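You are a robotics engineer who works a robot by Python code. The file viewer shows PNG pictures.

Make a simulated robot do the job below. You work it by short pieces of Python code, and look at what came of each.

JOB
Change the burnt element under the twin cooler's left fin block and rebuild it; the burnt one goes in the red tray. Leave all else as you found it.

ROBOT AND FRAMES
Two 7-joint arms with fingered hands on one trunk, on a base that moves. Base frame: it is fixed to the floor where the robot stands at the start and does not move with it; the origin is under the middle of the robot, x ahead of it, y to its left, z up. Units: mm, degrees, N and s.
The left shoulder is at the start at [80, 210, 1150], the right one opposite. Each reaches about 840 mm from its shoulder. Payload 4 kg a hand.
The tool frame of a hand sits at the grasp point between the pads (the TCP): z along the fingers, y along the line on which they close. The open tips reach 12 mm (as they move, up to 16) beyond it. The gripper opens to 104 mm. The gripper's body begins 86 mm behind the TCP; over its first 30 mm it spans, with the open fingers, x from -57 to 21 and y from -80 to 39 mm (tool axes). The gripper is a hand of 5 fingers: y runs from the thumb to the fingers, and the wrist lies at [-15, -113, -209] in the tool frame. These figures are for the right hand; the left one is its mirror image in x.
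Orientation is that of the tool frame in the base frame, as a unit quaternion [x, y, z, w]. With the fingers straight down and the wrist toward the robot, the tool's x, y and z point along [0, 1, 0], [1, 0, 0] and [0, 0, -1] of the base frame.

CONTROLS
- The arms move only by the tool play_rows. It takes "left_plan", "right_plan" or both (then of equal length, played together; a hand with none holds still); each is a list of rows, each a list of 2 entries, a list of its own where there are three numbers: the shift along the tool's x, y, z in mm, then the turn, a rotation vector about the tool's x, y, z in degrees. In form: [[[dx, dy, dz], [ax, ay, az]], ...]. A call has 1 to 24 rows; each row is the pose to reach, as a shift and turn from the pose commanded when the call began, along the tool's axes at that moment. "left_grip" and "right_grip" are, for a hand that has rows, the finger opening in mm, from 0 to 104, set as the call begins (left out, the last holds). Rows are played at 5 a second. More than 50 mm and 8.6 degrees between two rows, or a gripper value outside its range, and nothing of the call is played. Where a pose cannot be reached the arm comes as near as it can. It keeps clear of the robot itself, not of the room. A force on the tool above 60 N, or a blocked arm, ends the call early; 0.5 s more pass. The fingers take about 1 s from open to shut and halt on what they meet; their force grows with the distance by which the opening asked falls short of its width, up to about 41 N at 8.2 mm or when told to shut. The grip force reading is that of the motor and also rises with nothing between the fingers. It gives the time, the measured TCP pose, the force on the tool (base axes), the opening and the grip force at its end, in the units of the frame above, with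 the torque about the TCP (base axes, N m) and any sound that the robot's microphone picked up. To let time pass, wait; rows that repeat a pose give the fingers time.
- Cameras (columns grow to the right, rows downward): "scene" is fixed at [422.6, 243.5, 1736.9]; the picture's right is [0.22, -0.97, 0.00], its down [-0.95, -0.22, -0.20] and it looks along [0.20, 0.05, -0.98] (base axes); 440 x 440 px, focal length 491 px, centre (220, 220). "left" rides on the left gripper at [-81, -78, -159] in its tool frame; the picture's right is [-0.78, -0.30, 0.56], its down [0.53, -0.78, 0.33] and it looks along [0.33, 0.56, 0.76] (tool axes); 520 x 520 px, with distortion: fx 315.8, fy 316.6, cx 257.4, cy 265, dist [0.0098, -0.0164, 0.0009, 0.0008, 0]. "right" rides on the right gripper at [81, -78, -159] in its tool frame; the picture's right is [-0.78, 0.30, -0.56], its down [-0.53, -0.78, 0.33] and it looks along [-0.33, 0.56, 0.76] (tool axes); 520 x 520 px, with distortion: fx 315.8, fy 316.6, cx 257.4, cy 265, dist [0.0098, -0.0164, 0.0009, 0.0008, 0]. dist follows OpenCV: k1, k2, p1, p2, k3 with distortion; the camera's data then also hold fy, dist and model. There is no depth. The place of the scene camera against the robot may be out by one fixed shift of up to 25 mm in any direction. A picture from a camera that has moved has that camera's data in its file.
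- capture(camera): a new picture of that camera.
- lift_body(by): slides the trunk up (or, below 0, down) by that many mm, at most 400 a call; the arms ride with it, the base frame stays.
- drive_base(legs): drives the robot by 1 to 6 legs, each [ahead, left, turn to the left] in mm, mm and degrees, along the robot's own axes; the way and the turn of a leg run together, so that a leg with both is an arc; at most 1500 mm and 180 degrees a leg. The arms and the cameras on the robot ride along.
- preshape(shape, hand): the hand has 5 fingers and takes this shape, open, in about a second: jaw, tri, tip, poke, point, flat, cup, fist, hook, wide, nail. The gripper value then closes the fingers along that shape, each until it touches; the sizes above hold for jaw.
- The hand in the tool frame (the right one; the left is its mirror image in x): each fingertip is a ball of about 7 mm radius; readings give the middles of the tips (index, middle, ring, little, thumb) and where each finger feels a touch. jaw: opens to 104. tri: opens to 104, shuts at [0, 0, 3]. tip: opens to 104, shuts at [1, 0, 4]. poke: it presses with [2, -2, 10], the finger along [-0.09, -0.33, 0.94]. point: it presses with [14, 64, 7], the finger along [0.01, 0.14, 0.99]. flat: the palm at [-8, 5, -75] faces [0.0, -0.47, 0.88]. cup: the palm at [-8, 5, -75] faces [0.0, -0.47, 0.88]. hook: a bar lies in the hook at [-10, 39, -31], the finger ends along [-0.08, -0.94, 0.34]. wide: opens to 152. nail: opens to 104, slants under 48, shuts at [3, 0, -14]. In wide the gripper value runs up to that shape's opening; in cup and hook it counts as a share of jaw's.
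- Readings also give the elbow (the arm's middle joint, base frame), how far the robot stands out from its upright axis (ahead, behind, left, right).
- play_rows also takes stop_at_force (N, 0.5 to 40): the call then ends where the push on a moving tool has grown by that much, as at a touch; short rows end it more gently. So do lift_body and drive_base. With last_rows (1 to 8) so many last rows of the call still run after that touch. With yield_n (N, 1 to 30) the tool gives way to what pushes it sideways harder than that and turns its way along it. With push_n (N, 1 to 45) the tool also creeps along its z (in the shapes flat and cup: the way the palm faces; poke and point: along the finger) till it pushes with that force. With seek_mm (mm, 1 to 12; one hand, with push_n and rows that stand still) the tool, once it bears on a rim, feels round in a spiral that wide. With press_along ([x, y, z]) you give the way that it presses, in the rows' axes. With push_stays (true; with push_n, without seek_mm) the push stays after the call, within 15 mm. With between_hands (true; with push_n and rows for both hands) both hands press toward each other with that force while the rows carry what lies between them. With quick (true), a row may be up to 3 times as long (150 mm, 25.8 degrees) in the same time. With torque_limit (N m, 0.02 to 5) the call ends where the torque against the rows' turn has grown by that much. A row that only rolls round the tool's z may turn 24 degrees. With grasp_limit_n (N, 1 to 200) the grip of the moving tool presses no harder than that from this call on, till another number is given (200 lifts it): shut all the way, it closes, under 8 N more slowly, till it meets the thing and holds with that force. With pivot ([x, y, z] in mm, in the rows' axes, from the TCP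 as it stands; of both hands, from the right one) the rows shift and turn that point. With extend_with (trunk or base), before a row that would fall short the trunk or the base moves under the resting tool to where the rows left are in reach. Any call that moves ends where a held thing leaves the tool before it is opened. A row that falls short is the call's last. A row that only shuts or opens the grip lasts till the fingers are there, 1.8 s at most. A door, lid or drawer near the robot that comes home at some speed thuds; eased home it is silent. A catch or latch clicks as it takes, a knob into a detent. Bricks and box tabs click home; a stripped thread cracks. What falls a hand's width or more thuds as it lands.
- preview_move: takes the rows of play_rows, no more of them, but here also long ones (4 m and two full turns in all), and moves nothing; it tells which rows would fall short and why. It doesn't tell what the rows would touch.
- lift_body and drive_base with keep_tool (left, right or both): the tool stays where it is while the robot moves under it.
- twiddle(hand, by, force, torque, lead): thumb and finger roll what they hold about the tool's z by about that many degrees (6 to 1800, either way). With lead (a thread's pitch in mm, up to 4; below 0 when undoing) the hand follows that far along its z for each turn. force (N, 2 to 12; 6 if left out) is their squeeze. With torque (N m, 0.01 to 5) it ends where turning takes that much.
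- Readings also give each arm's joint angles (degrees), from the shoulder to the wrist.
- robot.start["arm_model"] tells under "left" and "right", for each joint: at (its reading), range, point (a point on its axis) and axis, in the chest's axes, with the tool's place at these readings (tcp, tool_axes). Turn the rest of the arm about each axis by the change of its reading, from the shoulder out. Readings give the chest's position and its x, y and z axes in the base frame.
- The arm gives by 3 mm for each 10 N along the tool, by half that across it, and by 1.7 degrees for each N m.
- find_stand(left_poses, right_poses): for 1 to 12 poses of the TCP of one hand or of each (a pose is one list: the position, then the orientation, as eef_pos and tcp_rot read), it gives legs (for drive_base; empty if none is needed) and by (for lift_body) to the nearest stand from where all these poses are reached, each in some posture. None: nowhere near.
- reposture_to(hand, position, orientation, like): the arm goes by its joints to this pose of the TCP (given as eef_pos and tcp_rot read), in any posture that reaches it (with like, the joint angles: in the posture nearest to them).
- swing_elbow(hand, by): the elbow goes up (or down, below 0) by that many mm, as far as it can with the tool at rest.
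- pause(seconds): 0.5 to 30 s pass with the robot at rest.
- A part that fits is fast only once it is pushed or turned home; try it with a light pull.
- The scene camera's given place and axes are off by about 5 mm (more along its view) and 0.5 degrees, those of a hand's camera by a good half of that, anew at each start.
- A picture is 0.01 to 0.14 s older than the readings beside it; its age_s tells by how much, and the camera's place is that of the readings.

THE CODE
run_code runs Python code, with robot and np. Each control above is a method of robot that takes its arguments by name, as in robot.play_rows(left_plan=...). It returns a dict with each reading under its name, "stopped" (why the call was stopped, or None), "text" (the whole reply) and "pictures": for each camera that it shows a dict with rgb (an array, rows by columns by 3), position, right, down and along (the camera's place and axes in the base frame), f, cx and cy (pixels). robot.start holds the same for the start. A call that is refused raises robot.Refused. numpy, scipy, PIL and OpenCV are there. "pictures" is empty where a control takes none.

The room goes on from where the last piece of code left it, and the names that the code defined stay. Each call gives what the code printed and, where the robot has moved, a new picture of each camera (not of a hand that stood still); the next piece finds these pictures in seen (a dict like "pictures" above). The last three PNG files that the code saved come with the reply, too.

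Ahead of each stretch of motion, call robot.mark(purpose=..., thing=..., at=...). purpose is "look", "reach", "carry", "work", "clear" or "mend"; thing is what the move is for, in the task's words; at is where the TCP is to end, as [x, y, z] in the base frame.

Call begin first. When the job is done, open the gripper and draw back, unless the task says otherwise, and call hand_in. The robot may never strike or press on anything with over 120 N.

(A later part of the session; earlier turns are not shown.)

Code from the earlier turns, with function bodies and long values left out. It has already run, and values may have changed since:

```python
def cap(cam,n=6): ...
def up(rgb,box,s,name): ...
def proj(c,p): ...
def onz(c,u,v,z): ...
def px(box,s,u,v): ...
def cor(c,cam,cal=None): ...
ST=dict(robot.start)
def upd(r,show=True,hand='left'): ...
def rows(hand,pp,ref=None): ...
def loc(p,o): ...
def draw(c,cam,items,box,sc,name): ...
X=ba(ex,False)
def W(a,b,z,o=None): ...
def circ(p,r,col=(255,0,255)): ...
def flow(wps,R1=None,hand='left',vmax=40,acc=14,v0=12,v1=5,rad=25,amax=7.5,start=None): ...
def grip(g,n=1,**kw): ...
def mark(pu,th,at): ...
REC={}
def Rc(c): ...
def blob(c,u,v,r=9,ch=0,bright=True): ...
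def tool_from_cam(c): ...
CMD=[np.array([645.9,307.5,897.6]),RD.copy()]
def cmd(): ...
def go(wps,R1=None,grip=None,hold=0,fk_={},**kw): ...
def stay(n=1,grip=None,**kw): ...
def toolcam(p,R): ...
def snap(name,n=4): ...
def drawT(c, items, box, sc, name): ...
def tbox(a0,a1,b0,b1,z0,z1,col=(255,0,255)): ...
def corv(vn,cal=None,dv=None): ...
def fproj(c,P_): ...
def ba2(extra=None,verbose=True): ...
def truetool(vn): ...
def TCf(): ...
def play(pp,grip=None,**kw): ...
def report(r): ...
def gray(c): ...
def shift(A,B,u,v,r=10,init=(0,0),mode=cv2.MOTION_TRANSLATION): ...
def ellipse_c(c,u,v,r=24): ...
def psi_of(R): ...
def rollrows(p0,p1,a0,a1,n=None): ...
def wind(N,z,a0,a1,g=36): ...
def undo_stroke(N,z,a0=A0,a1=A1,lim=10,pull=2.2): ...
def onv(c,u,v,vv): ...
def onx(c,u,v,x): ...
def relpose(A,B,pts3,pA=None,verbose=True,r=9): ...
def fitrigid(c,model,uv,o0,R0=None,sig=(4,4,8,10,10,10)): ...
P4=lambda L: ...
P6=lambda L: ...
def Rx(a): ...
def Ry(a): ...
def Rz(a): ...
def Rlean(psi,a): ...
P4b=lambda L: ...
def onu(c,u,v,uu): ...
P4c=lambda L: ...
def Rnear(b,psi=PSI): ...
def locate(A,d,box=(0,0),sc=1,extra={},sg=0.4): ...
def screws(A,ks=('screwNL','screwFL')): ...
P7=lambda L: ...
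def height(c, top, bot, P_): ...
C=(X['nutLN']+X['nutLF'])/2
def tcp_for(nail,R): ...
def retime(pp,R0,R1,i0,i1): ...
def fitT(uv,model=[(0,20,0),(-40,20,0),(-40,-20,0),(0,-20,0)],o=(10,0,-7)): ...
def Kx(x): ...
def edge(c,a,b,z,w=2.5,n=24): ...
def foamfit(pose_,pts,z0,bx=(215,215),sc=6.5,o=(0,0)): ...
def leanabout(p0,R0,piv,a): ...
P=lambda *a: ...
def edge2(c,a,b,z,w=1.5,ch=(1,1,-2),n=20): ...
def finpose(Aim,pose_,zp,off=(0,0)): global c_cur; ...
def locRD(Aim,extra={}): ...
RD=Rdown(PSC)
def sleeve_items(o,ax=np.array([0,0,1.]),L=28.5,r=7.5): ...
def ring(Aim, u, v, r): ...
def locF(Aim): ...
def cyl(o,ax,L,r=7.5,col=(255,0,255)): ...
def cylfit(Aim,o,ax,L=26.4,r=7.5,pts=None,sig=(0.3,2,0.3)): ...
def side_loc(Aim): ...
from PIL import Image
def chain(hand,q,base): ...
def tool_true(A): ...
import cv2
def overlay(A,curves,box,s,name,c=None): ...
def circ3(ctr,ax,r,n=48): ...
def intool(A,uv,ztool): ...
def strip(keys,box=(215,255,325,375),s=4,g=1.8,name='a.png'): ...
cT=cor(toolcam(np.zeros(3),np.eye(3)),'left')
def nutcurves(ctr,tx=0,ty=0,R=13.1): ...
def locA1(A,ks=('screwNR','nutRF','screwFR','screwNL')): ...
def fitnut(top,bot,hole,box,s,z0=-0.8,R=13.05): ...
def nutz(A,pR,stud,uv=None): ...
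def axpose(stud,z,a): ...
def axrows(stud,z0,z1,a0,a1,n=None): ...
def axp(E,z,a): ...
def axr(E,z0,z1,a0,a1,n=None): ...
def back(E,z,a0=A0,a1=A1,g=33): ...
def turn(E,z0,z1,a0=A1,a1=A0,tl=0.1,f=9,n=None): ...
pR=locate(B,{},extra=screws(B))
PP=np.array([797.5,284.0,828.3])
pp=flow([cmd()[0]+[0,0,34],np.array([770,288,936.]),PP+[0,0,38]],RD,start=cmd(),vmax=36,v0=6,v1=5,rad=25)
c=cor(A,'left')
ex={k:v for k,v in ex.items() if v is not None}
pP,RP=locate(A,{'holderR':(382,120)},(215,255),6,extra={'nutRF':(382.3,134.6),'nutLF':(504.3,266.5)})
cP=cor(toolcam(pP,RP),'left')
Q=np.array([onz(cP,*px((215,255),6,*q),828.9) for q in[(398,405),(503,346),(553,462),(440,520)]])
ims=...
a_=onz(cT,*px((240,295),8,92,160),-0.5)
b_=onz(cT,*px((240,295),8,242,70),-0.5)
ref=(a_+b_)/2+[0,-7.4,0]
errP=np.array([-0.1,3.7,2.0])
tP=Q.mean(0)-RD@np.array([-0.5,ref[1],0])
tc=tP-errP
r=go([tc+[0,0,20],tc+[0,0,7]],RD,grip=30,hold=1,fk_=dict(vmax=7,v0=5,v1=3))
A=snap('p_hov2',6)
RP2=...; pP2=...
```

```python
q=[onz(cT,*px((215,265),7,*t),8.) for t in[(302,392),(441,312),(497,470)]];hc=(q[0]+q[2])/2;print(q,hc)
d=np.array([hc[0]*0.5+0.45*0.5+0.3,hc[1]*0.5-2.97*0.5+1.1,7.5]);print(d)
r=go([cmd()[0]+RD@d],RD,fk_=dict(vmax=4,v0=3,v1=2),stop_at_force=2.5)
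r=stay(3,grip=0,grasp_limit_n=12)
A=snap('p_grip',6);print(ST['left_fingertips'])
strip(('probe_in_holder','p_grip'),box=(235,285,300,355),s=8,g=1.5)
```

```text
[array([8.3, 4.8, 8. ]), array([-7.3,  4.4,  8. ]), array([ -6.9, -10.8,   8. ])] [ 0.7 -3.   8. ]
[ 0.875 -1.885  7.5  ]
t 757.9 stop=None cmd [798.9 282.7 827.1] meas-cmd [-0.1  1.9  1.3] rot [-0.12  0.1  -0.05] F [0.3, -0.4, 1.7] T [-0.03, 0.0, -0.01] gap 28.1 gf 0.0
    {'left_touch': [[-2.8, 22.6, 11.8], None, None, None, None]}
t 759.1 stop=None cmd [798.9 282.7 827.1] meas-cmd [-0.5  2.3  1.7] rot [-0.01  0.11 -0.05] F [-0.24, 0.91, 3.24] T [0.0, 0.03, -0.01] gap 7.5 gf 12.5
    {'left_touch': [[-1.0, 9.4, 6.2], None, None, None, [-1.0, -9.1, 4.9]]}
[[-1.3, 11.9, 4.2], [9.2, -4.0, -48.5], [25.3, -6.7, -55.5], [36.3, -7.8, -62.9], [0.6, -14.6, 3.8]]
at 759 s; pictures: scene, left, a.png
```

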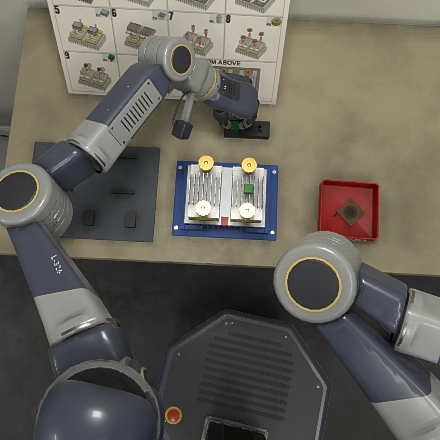

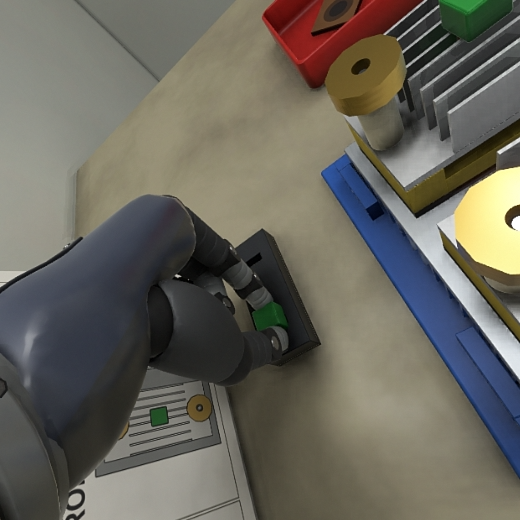

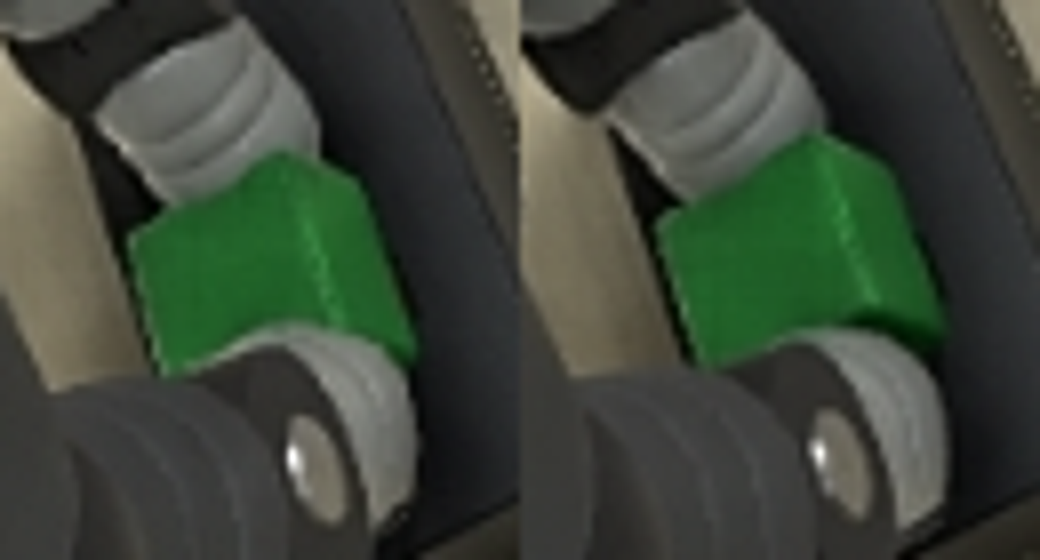

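```python
mark('carry','green probe',[646,308.7,898])
p=cmd()[0]
r=play([(p+[0,0,z],RD) for z in (1,3,7,12,18,24,28,29)])
A=snap('p_up',6);print(ST['left_fingertips'])
strip(('probe_up','p_up'),box=(235,285,300,355),s=8,g=1.5)
```

```text
t 761.1 stop=None cmd [798.9 282.7 856.1] meas-cmd [-0.2  0.2  1.2] rot [-0.01  0.11 -0.05] F [0.9, -0.3, -0.7] T [0.01, -0.02, -0.02] gap 8.1 gf 12.1
    {'left_touch': [[-1.6, 7.4, 4.1], None, None, None, [0.2, -8.8, 3.0]]}
[[-1.3, 11.9, 4.2], [9.3, -1.8, -58.6], [25.4, -3.4, -65.9], [37.3, -5.6, -69.3], [0.9, -13.2, 2.2]]
at 761 s; pictures: scene, left, a.png
```

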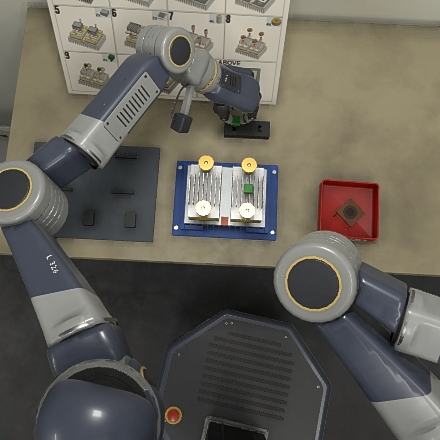

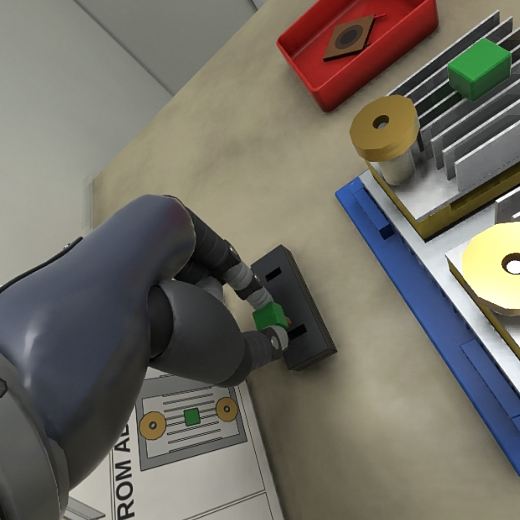

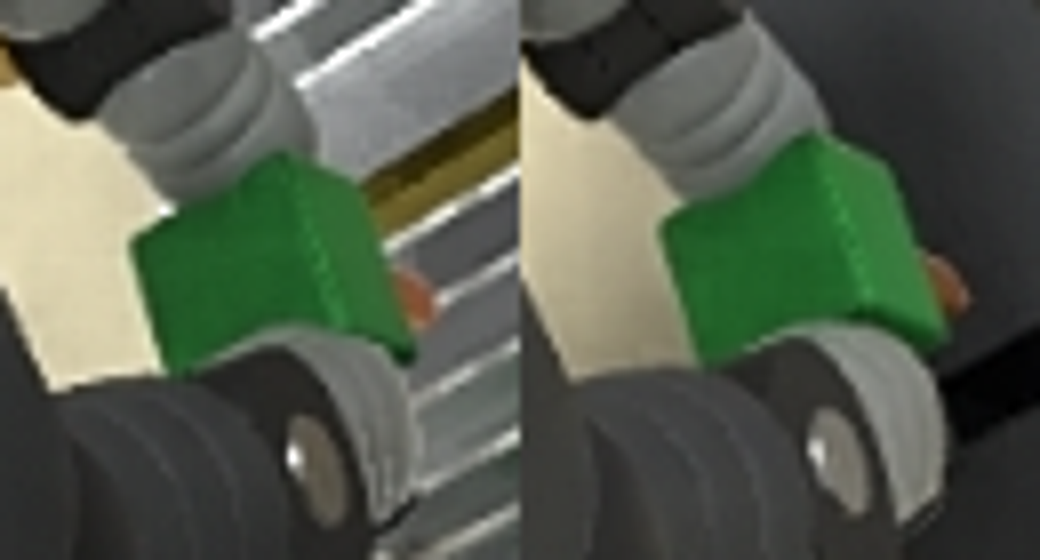

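```python
p=cmd()[0]
pp=flow([np.array([790,284.5,938.]),np.array([647.3,308.8,938.]),np.array([647.3,308.8,916.])],RD,start=cmd(),vmax=24,acc=6,v0=5,v1=3,rad=22)
print(len(pp))
r=play(pp)
A=snap('p_over',8);pS,RS=locRD(A);print(ST['left_fingertips'])
strip(('p_up','p_over'),box=(235,285,305,355),s=8,g=1.5)
up(A['rgb'],(200,200,420,440),5,'b.png')
```

```text
13
t 764.1 stop=None cmd [647.3 308.8 916. ] meas-cmd [-2.   0.2  0.2] rot [-0.01  0.11 -0.05] F [-1.0, -0.2, 0.1] T [-0.01, 0.02, -0.01] gap 7.7 gf 11.6
    {'left_touch': [[-0.6, 7.6, 4.0], None, None, None, [0.3, -8.2, 3.1]]}
rms 0.09 true [1.000e-01 1.100e+00 9.177e+02] true-cmd [-1.24  1.13  1.71] [-0.14  0.11  0.02]
[[-1.3, 11.9, 4.2], [9.3, -1.8, -58.6], [25.4, -3.4, -65.9], [37.3, -5.6, -69.3], [0.9, -13.2, 2.2]]
at 764 s; pictures: scene, left, a.png, b.png
```

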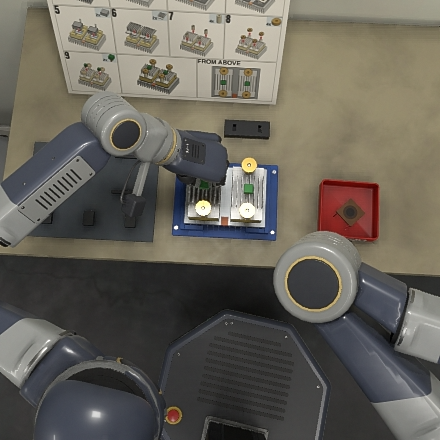

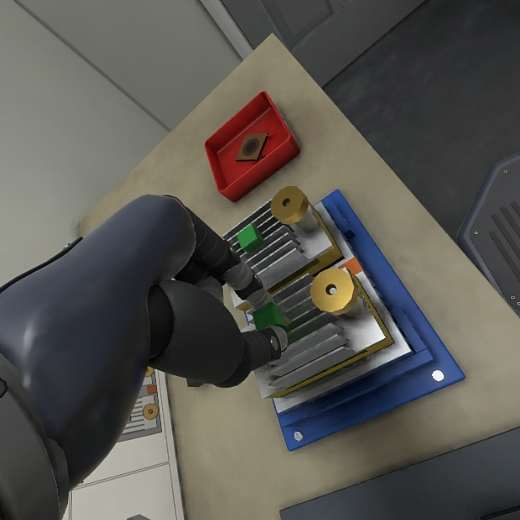

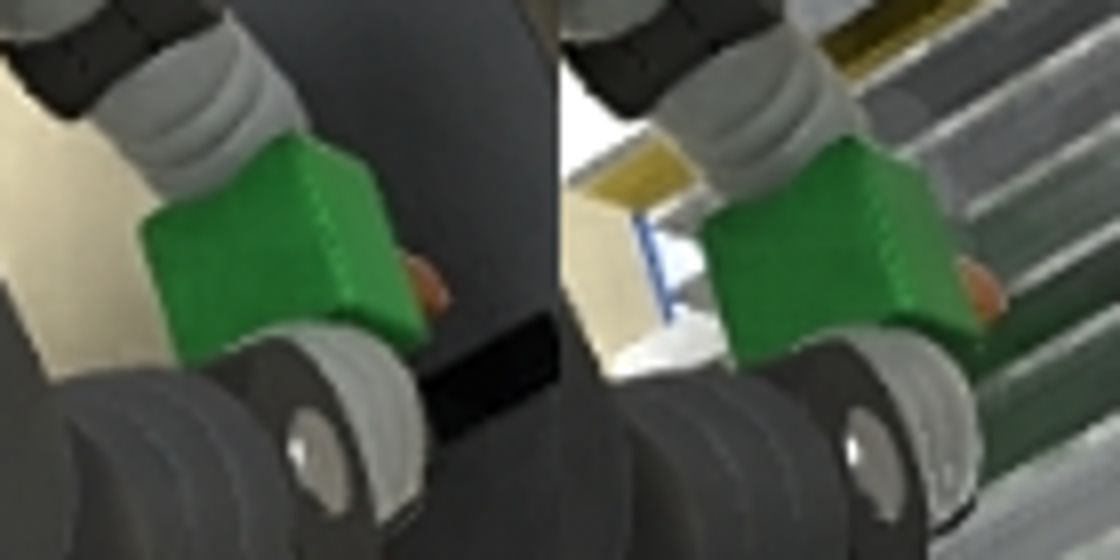

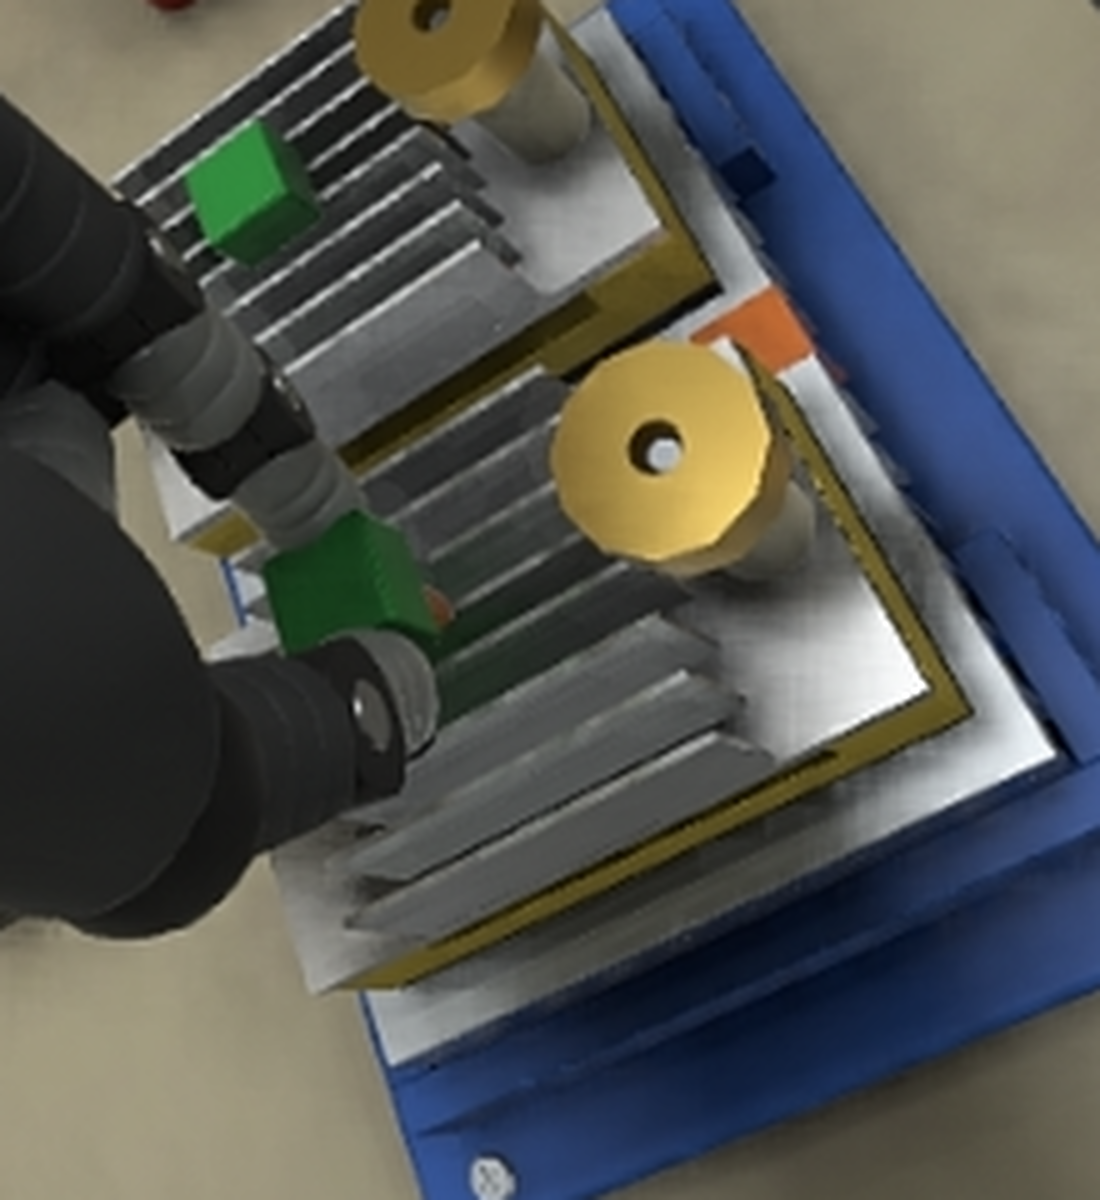

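```python
cS_=cor(toolcam(pS,RS),'left');g=A['rgb'].mean(2).astype(np.float32)
vs=np.arange(-30,30,0.1);us=np.arange(-24,-9,0.5)
def prof(c,g,us,vs,z):
    P_=np.array([[W(u,v,z) for v in vs] for u in us]);uv=fproj(c,P_.reshape(-1,3)).astype(np.float32).reshape(len(us),len(vs),2)
    return cv2.remap(g,uv[...,0],uv[...,1],cv2.INTER_CUBIC)
from scipy.signal import find_peaks
def finpeaks(c,g,us,z=886.):
    pr=np.median(prof(c,g,us,vs,z),0);pk,_=find_peaks(pr,prominence=8,distance=30);return vs[pk].round(1)
print('now',finpeaks(cS_,g,np.arange(-20,-10,0.5)))
Bs=REC['probe_src_img'];pB,RB=locRD(Bs);cB=cor(toolcam(pB,RB),'left')
print('src',finpeaks(cB,Bs['rgb'].mean(2).astype(np.float32),np.arange(-24,-14,0.5)))
def headc(pts,box,s,z):
    a_,b_=[onz(cT,*px(box,s,*t),z) for t in pts];return (a_+b_)/2+[0,-7.5,0],np.degrees(np.arctan2(*(a_-b_)[1::-1]))
hs,ys=headc([(90,165),(238,72)],(240,295),8,-0.5);print('src head',hs,ys,loc(pB+RB@hs,C))
hn,yn=headc([(703-560,222),(850-560,133)],(235,285),8,0.3);print('now head',hn,yn,loc(pS+RS@hn,C))
for k in('probe_up','p_up','p_over'):
    im=REC[k]['rgb'].astype(float);w=np.clip((im[...,0]-im[...,1]*1.25-5)/30,0,1)[310:335,278:298];yy,xx=np.mgrid[310:335,278:298];print(k,(w*xx).sum()/w.sum(),(w*yy).sum()/w.sum(),w.sum())
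    w=np.clip((im[...,1]-np.maximum(im[...,0],im[...,2])*1.6)/10,0,1)[295:335,245:292];yy,xx=np.mgrid[295:335,245:292];print('   green',(w*xx).sum()/w.sum(),(w*yy).sum()/w.sum(),w.sum())
```

```text
now [-26.8 -18.8 -10.8  -2.7   3.7  11.8  19.9  27.9]
rms 0.08 true [-7.000e-01 -8.000e-01  8.982e+02] true-cmd [-0.34  0.37  0.56] [ 0.32 -0.21  0.18]
src [-27.2 -19.2 -11.3  -3.5   3.1  12.7  19.7  27.5]
src head [ 0.   -1.35 -0.5 ] -0.3978809618345954 [-7.000e-01  5.000e-01  8.987e+02]
now head [-1.25  0.05  0.3 ] 1.201833064452119 [ -1.2   1.1 917.4]
probe_up 286.8256704980843 322.16091954022994 4.35
   green 267.67122177612436 317.5623411543703 542.98
p_up 288.4634146341464 321.130081300813 1.025
   green 269.30638843868184 316.2539843327931 592.3199999999999
p_over 287.6893939393938 321.53787878787875 1.1
   green 268.1101723056488 316.75142973102606 542.06
at 764 s; pictures: none, as the robot has not moved
```

```python
p=cmd()[0]+RD@np.array([0.5,0.05,0])
mark('work','green probe',[646.5,309.5,898.5])
r=play([(p*[1,1,0]+[0,0,z],RD) for z in (913,910,908,906.8,905.8,904.8,903.8,902.8,901.8,900.8,899.8,898.8,898)],stop_at_force=3)
A=snap('p_in1',8);pS1,RS1=locRD(A);print(ST['left_fingertips'],'head',loc(pS1+RS1@hn,C))
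strip(('p_over','p_in1'),box=(235,285,305,355),s=8,g=1.5)
```

```text
planned end [647.8 308.8 898. ]
t 767.4 stop=stopped in row 13 (left hand): the force on the tool changed by as much as was asked; the commanded pose now lies on the row's line, as far along as the tool got cmd [647.8 308.8 901. ] meas-cmd [0.1 2.5 0. ] rot [-0.12  0.1  -0.05] F [1.3, -2.4, 0.2] T [-0.03, -0.05, 0.04] gap 8.2 gf 11.6
    {'left_touch': [[-3.3, 8.1, 5.4], None, None, None, [-0.8, -8.1, 2.5]]}
rms 0.08 true [  1.8   1.2 901.2] true-cmd [-0.04  1.48  0.2 ] [-0.07  0.18  0.04]
[[-3.9, 11.6, 4.9], [9.3, -1.8, -58.6], [25.4, -3.4, -65.9], [37.3, -5.6, -69.3], [-1.5, -13.2, 3.0]] head [6.000e-01 1.200e+00 9.009e+02]
at 767 s; pictures: scene, left, a.png
```

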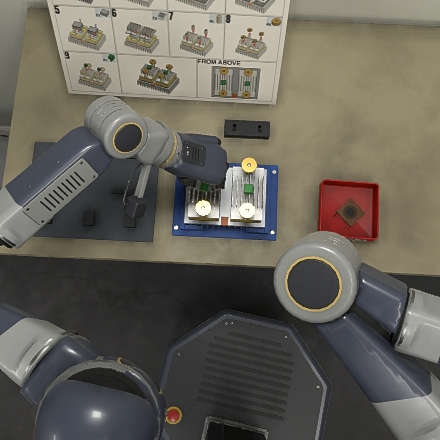

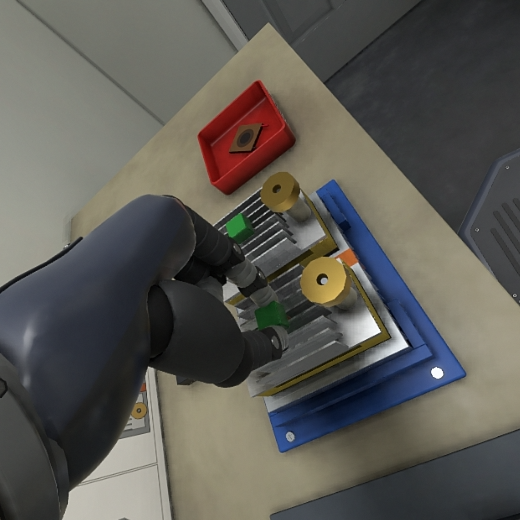

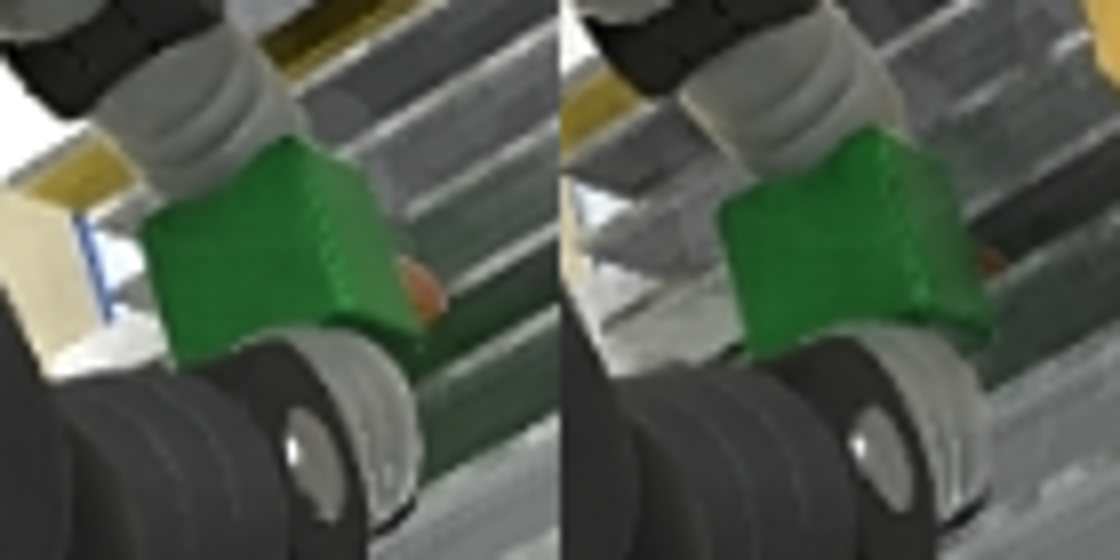

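```python
CMD[0][2]=900.6
p=cmd()[0]+RD@np.array([-1.2,0.6,0])
mark('work','green probe',[646.3,309.2,898.3])
r=play([(p*[1,1,0]+[0,0,z],RD) for z in (900.4,899.6,898.9,898.2,897.5,896.8,896.1,895.4,894.7)],stop_at_force=9)
print({k:v for k,v in r.items() if 'heard' in k or 'sound' in k})
A=snap('p_in2',8);pS2,RS2=locRD(A);print(ST['left_fingertips'],'head',loc(pS2+RS2@hn,C))
strip(('probe_src_img','p_in1','p_in2'),box=(235,285,305,355),s=6,g=1.5)
```

```text
t 769.4 stop=None cmd [646.7 308.  894.7] meas-cmd [0.8 0.1 4.7] rot [-0.1  -0.12  0.07] F [4.5, 1.4, 6.7] T [0.01, -0.02, 0.04] gap 8.5 gf 12.1
    {'left_touch': [[-4.1, 6.3, 3.7], None, None, None, [-2.4, -9.0, 3.1]], 'heard': 'snap'}
{'heard': 'snap'}
rms 0.05 true [1.600e+00 7.000e-01 8.986e+02] true-cmd [0.87 1.69 3.9 ] [-0.02 -0.03  0.12]
[[-3.5, 11.1, 3.8], [9.3, -1.8, -58.6], [25.4, -3.4, -65.9], [37.3, -5.6, -69.3], [-1.6, -14.6, 3.0]] head [3.000e-01 6.000e-01 8.983e+02]
at 769 s; pictures: scene, a.png
```

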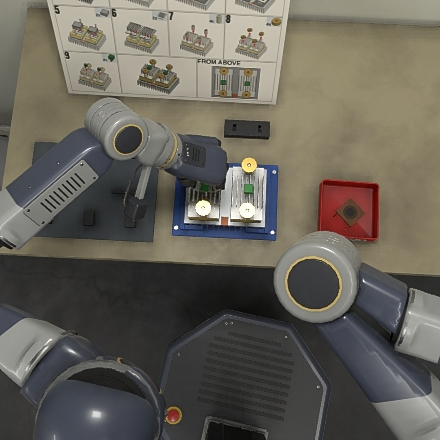

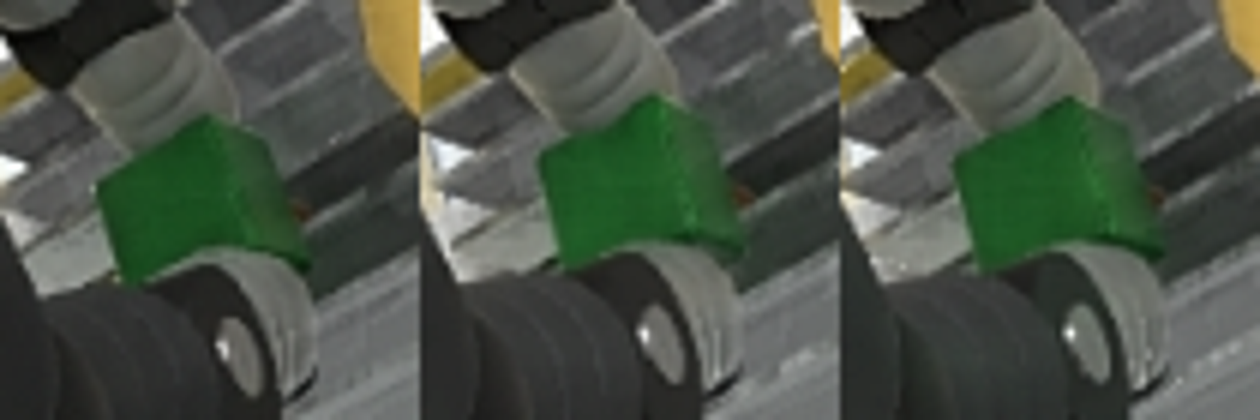

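```python
p=cmd()[0]+[0.9,0.4,0]
mark('work','green probe',[646.8,309.4,899])
r=play([(p*[1,1,0]+[0,0,z],RD) for z in (896,897.2,897.2,897.2)])
fz=r.get('left_mean force',r['left_wrist_force'])[2]
dz=float(np.clip((fz+2.0)*0.42,0.3,1.6));print('dz',dz)
r=play([(p*[1,1,0]+[0,0,897.2+dz*t],RD) for t in (0.5,1,1,1,1)])
A=snap('p_pull',8);pS3,RS3=locRD(A);print(ST['left_fingertips'])
strip(('p_in2','p_pull'),box=(235,285,305,355),s=8,g=1.5)
```

```text
t 770.3 stop=None cmd [647.6 308.4 897.2] meas-cmd [1.2 1.  1.4] rot [-0.01  0.11 -0.05] F [3.38, -0.25, 2.93] T [-0.04, 0.0, 0.02] gap 8.1 gf 11.9
    {'left_touch': [[-3.9, 7.0, 3.5], None, None, None, [-2.0, -9.5, 3.0]]}
dz 1.6
t 771.8 stop=None cmd [647.6 308.4 898.8] meas-cmd [-2.   0.6 -0.7] rot [-0.01  0.11 -0.16] F [3.22, 0.26, 0.6] T [-0.02, 0.01, -0.08] gap 8.0 gf 11.7
    {'left_touch': [[-0.3, 7.0, 4.7], None, None, None, [-2.0, -8.9, 5.0]]}
rms 0.11 true [4.000e-01 5.000e-01 8.992e+02] true-cmd [-1.17  0.89  0.45] [ 0.05  0.17 -0.08]
[[-1.0, 10.8, 4.2], [9.2, -2.7, -59.1], [25.4, -3.4, -65.9], [37.3, -5.6, -69.3], [-1.1, -13.8, 4.0]]
at 772 s; pictures: scene, a.png
```

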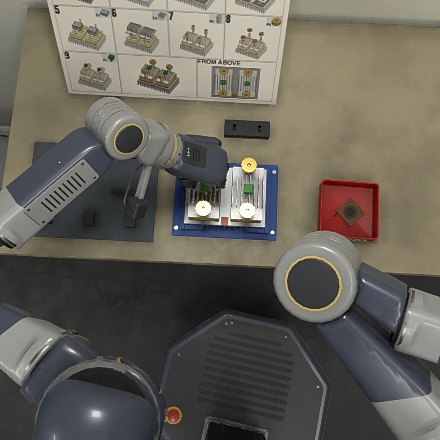

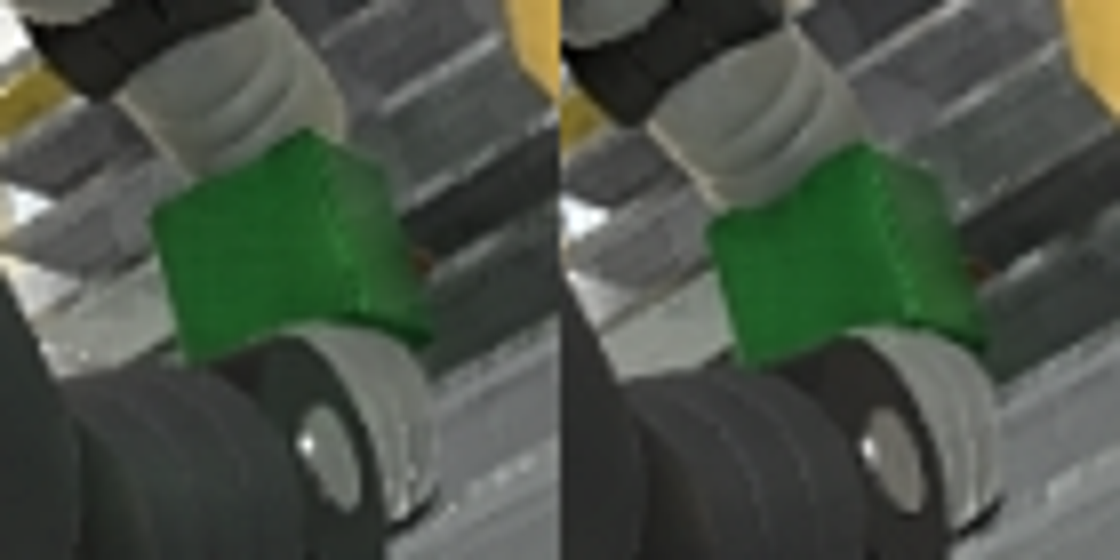

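```python
p=cmd()[0]
r=play([(p+np.array([1.0,0.15,1.0])*t,RD) for t in (0.5,1,1,1,1)])
A=snap('p_pull2',8);pS4,RS4=locRD(A);print(ST['left_fingertips'])
strip(('p_in2','p_pull','p_pull2'),box=(235,285,305,355),s=6,g=1.5)
```

```text
t 772.9 stop=None cmd [648.6 308.6 899.8] meas-cmd [-2.5  0.8 -1.4] rot [-0.01  0.11 -0.27] F [-1.05, -1.36, -3.48] T [-0.03, 0.0, -0.05] gap 8.5 gf 12.0
    {'left_touch': [[-0.4, 6.5, 4.0], None, None, None, [-1.3, -8.8, 4.5]]}
rms 0.10 true [  0.9   0.9 899.5] true-cmd [-1.66  1.22 -0.28] [-0.05  0.28 -0.23]
[[-1.0, 10.8, 4.2], [7.6, -2.0, -59.1], [25.4, -3.4, -65.9], [37.3, -5.6, -69.3], [-1.1, -13.8, 4.0]]
at 773 s; pictures: scene, a.png
```

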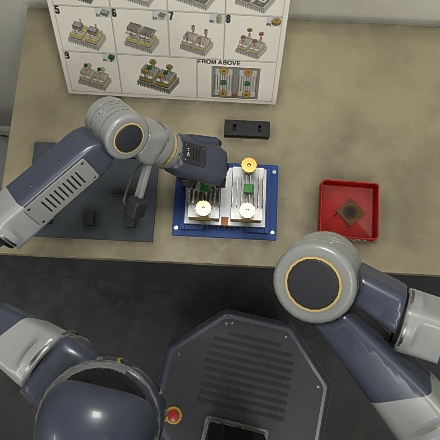

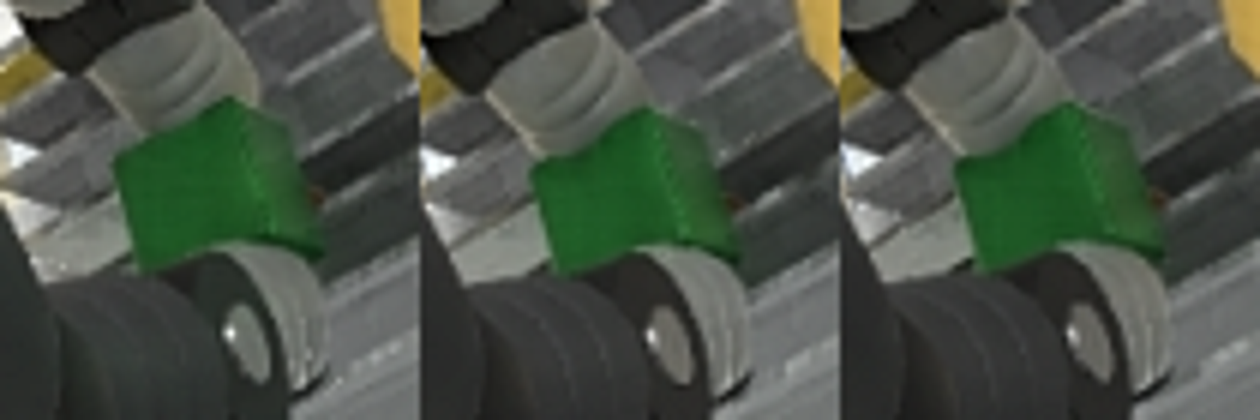

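```python
p=cmd()[0]
mark('clear','green probe',(p+[-20,5,45]).tolist())
r=play([(p+[-0.2,-0.2,-0.5],RD)],grip=28)
r=go([p+[0,0,22],p+[-22,8,48]],RD,fk_=dict(vmax=16,v0=4,v1=6,rad=12))
A=snap('final1',8);pS5,RS5=locRD(A)
up(A['rgb'],(180,170,440,440),4,'a.png')
```

```text
t 774.4 stop=None cmd [648.4 308.4 899.3] meas-cmd [-2.   0.7 -0.9] rot [-0.01  0.11  0.07] F [1.5, 0.1, -0.5] T [0.0, -0.01, -0.01] gap 28.1 gf 0.1
t 776.0 stop=None cmd [626.6 316.6 947.8] meas-cmd [-0.3  1.4 -0. ] rot [-0.01  0.11  0.07] F [-0.6, -0.4, 0.5] T [-0.02, 0.02, -0.02] gap 28.0 gf 0.1
rms 0.13 true [-18.5  11.9 947.9] true-cmd [-0.64  0.94  0.14] [0.03 0.15 0.03]
at 776 s; pictures: scene, left, a.png
```

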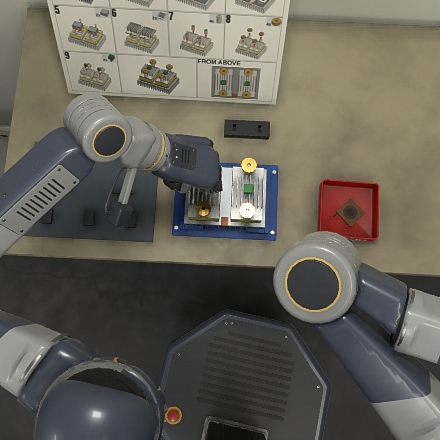

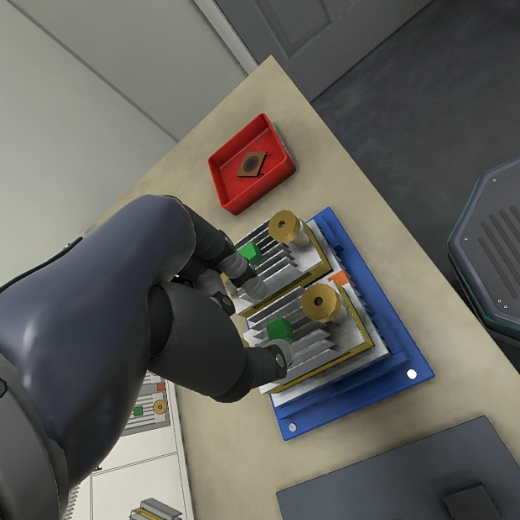

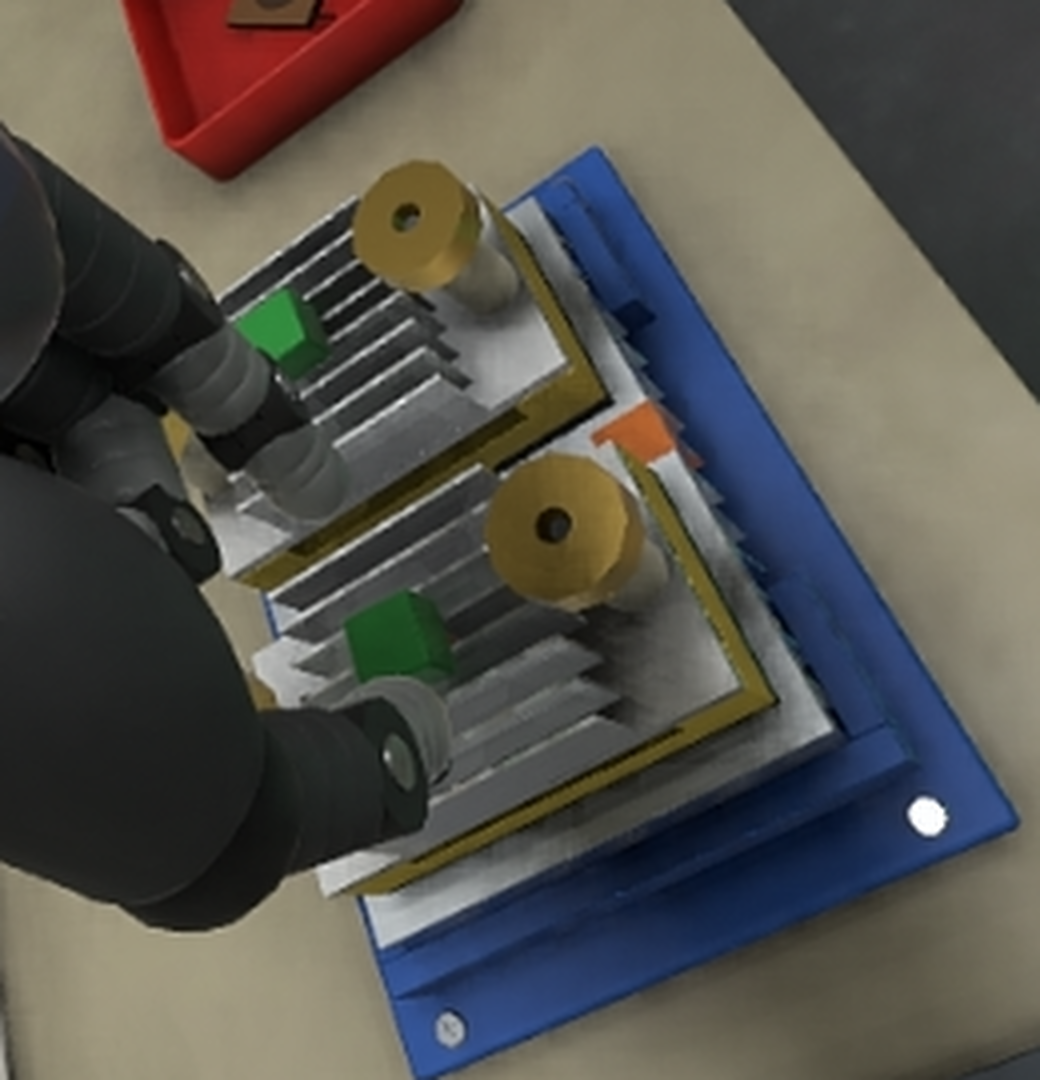

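```python
mark('clear','twin cooler',[520,470,970])
r=go([np.array([520,470,970.])],RD,grip=104,fk_=dict(vmax=36,v0=10,v1=5))
A=snap('final2',8);c=cor(A,'left')
ks=('nutRN','nutRF','nutLN','nutLF','greenR','screwNL','screwFL','orange')
cur=[circ3(X[k],[0,0,1],13 if 'nut' in k else 3) for k in ks]+[circ3(W(-0.3,0.4,898.5),[0,0,1],3)]
uv=fproj(c,np.array([X[k] for k in ks]));x0,y0=(uv.min(0)-35).astype(int);x1,y1=(uv.max(0)+35).astype(int)
up(A['rgb'],(x0,y0,x1,y1),5,'a.png');overlay(A,cur,(x0,y0,x1,y1),5,'b.png')
S=cap('scene',8);up(S['rgb'],(10,100,400,260),3,'s.png')
```

```text
t 777.8 stop=None cmd [520. 470. 970.] meas-cmd [ 0.5  0.  -1.9] rot [0.   0.   0.07] F [0.1, -0.3, 0.1] T [0.0, -0.02, 0.0] gap 99.1 gf 0.0
at 778 s; pictures: scene, left, a.png, b.png, s.png
```

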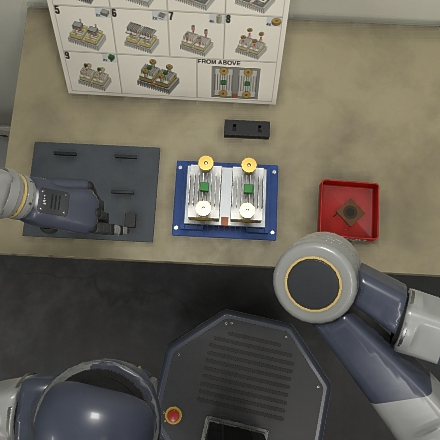

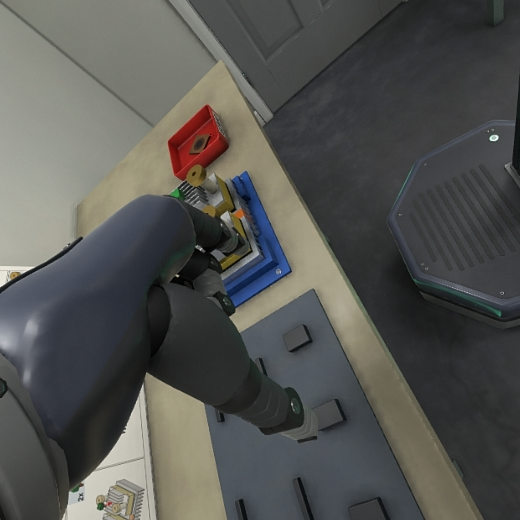

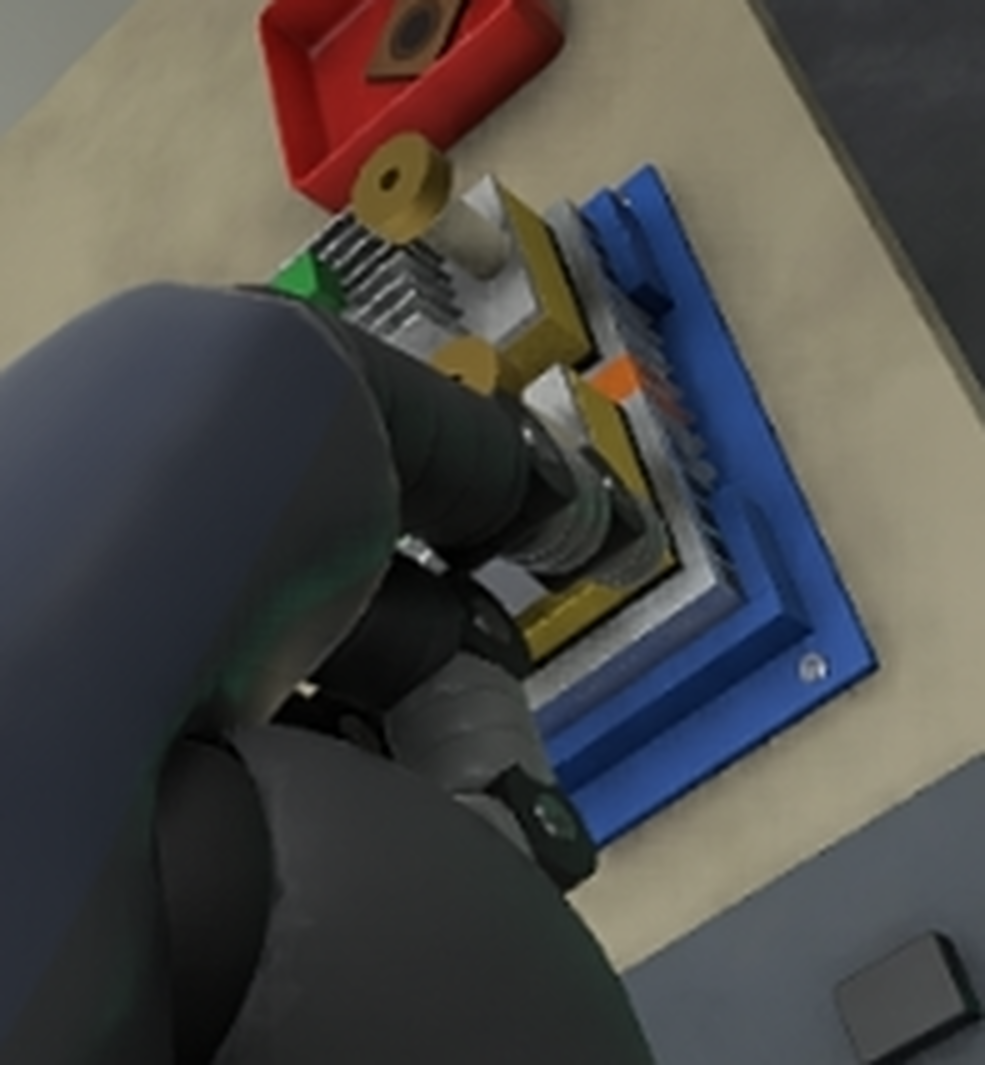

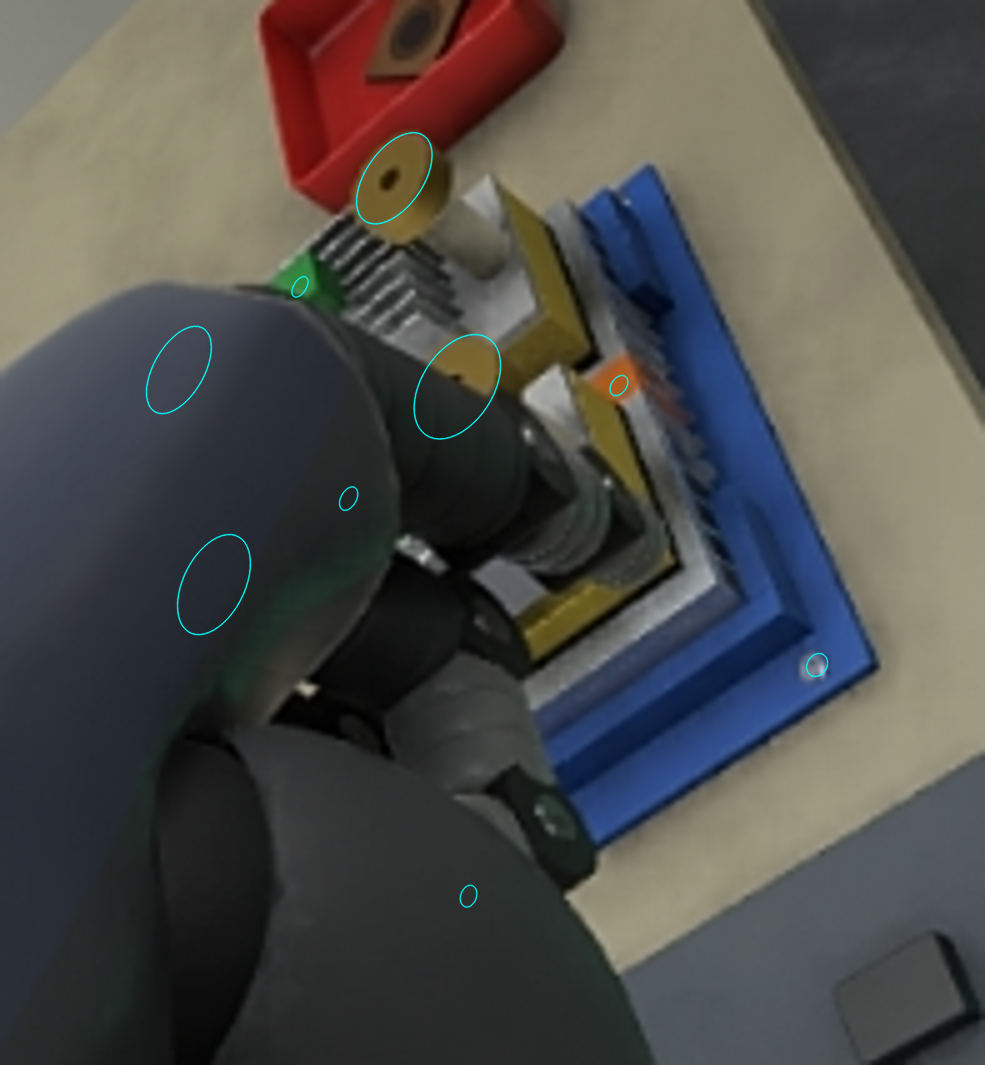

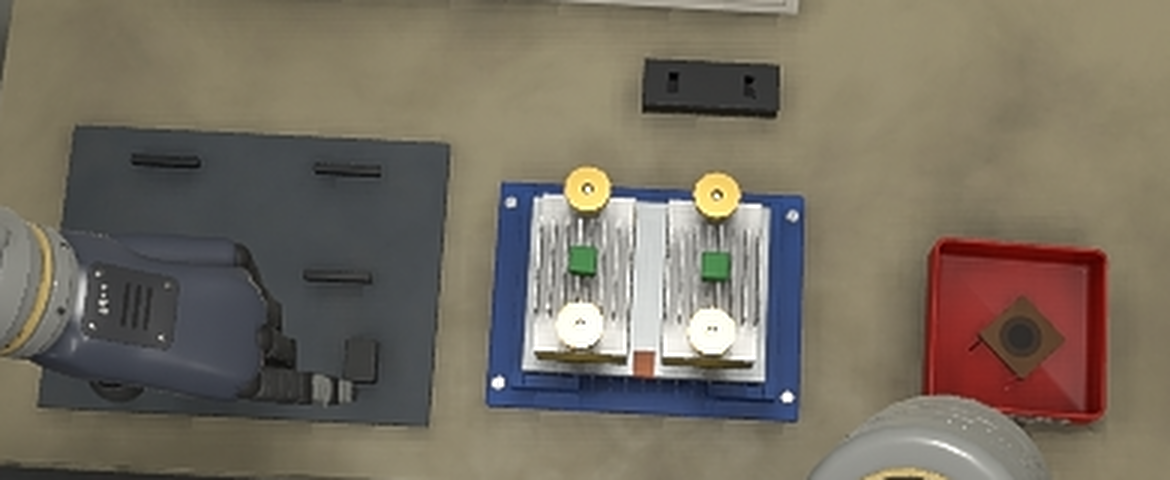

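```python
S0=robot.start['pictures']['scene']['rgb']
a_=np.vstack([S0[85:265,10:400],np.clip(S['rgb'],0,255).astype(np.uint8)[85:265,10:400]])
Image.fromarray(a_).resize((390*3,360*3),Image.LANCZOS).save('s.png')
A=REC['final1'];c=cor(toolcam(pS5,RS5),'left')
sq=lambda u,v,z:np.array([W(u+a,v+b,z) for a,b in[(-7.5,-7.4),(7.5,-7.4),(7.5,7.4),(-7.5,7.4),(-7.5,-7.4)]])
overlay(A,[sq(-0.3,0.6,898.5),circ3(X['nutLN'],[0,0,1],13),circ3(X['nutRN'],[0,0,1],13)],(235,200,355,350),7,'a.png',c=c)
```

```text
at 778 s; pictures: s.png, a.png
```

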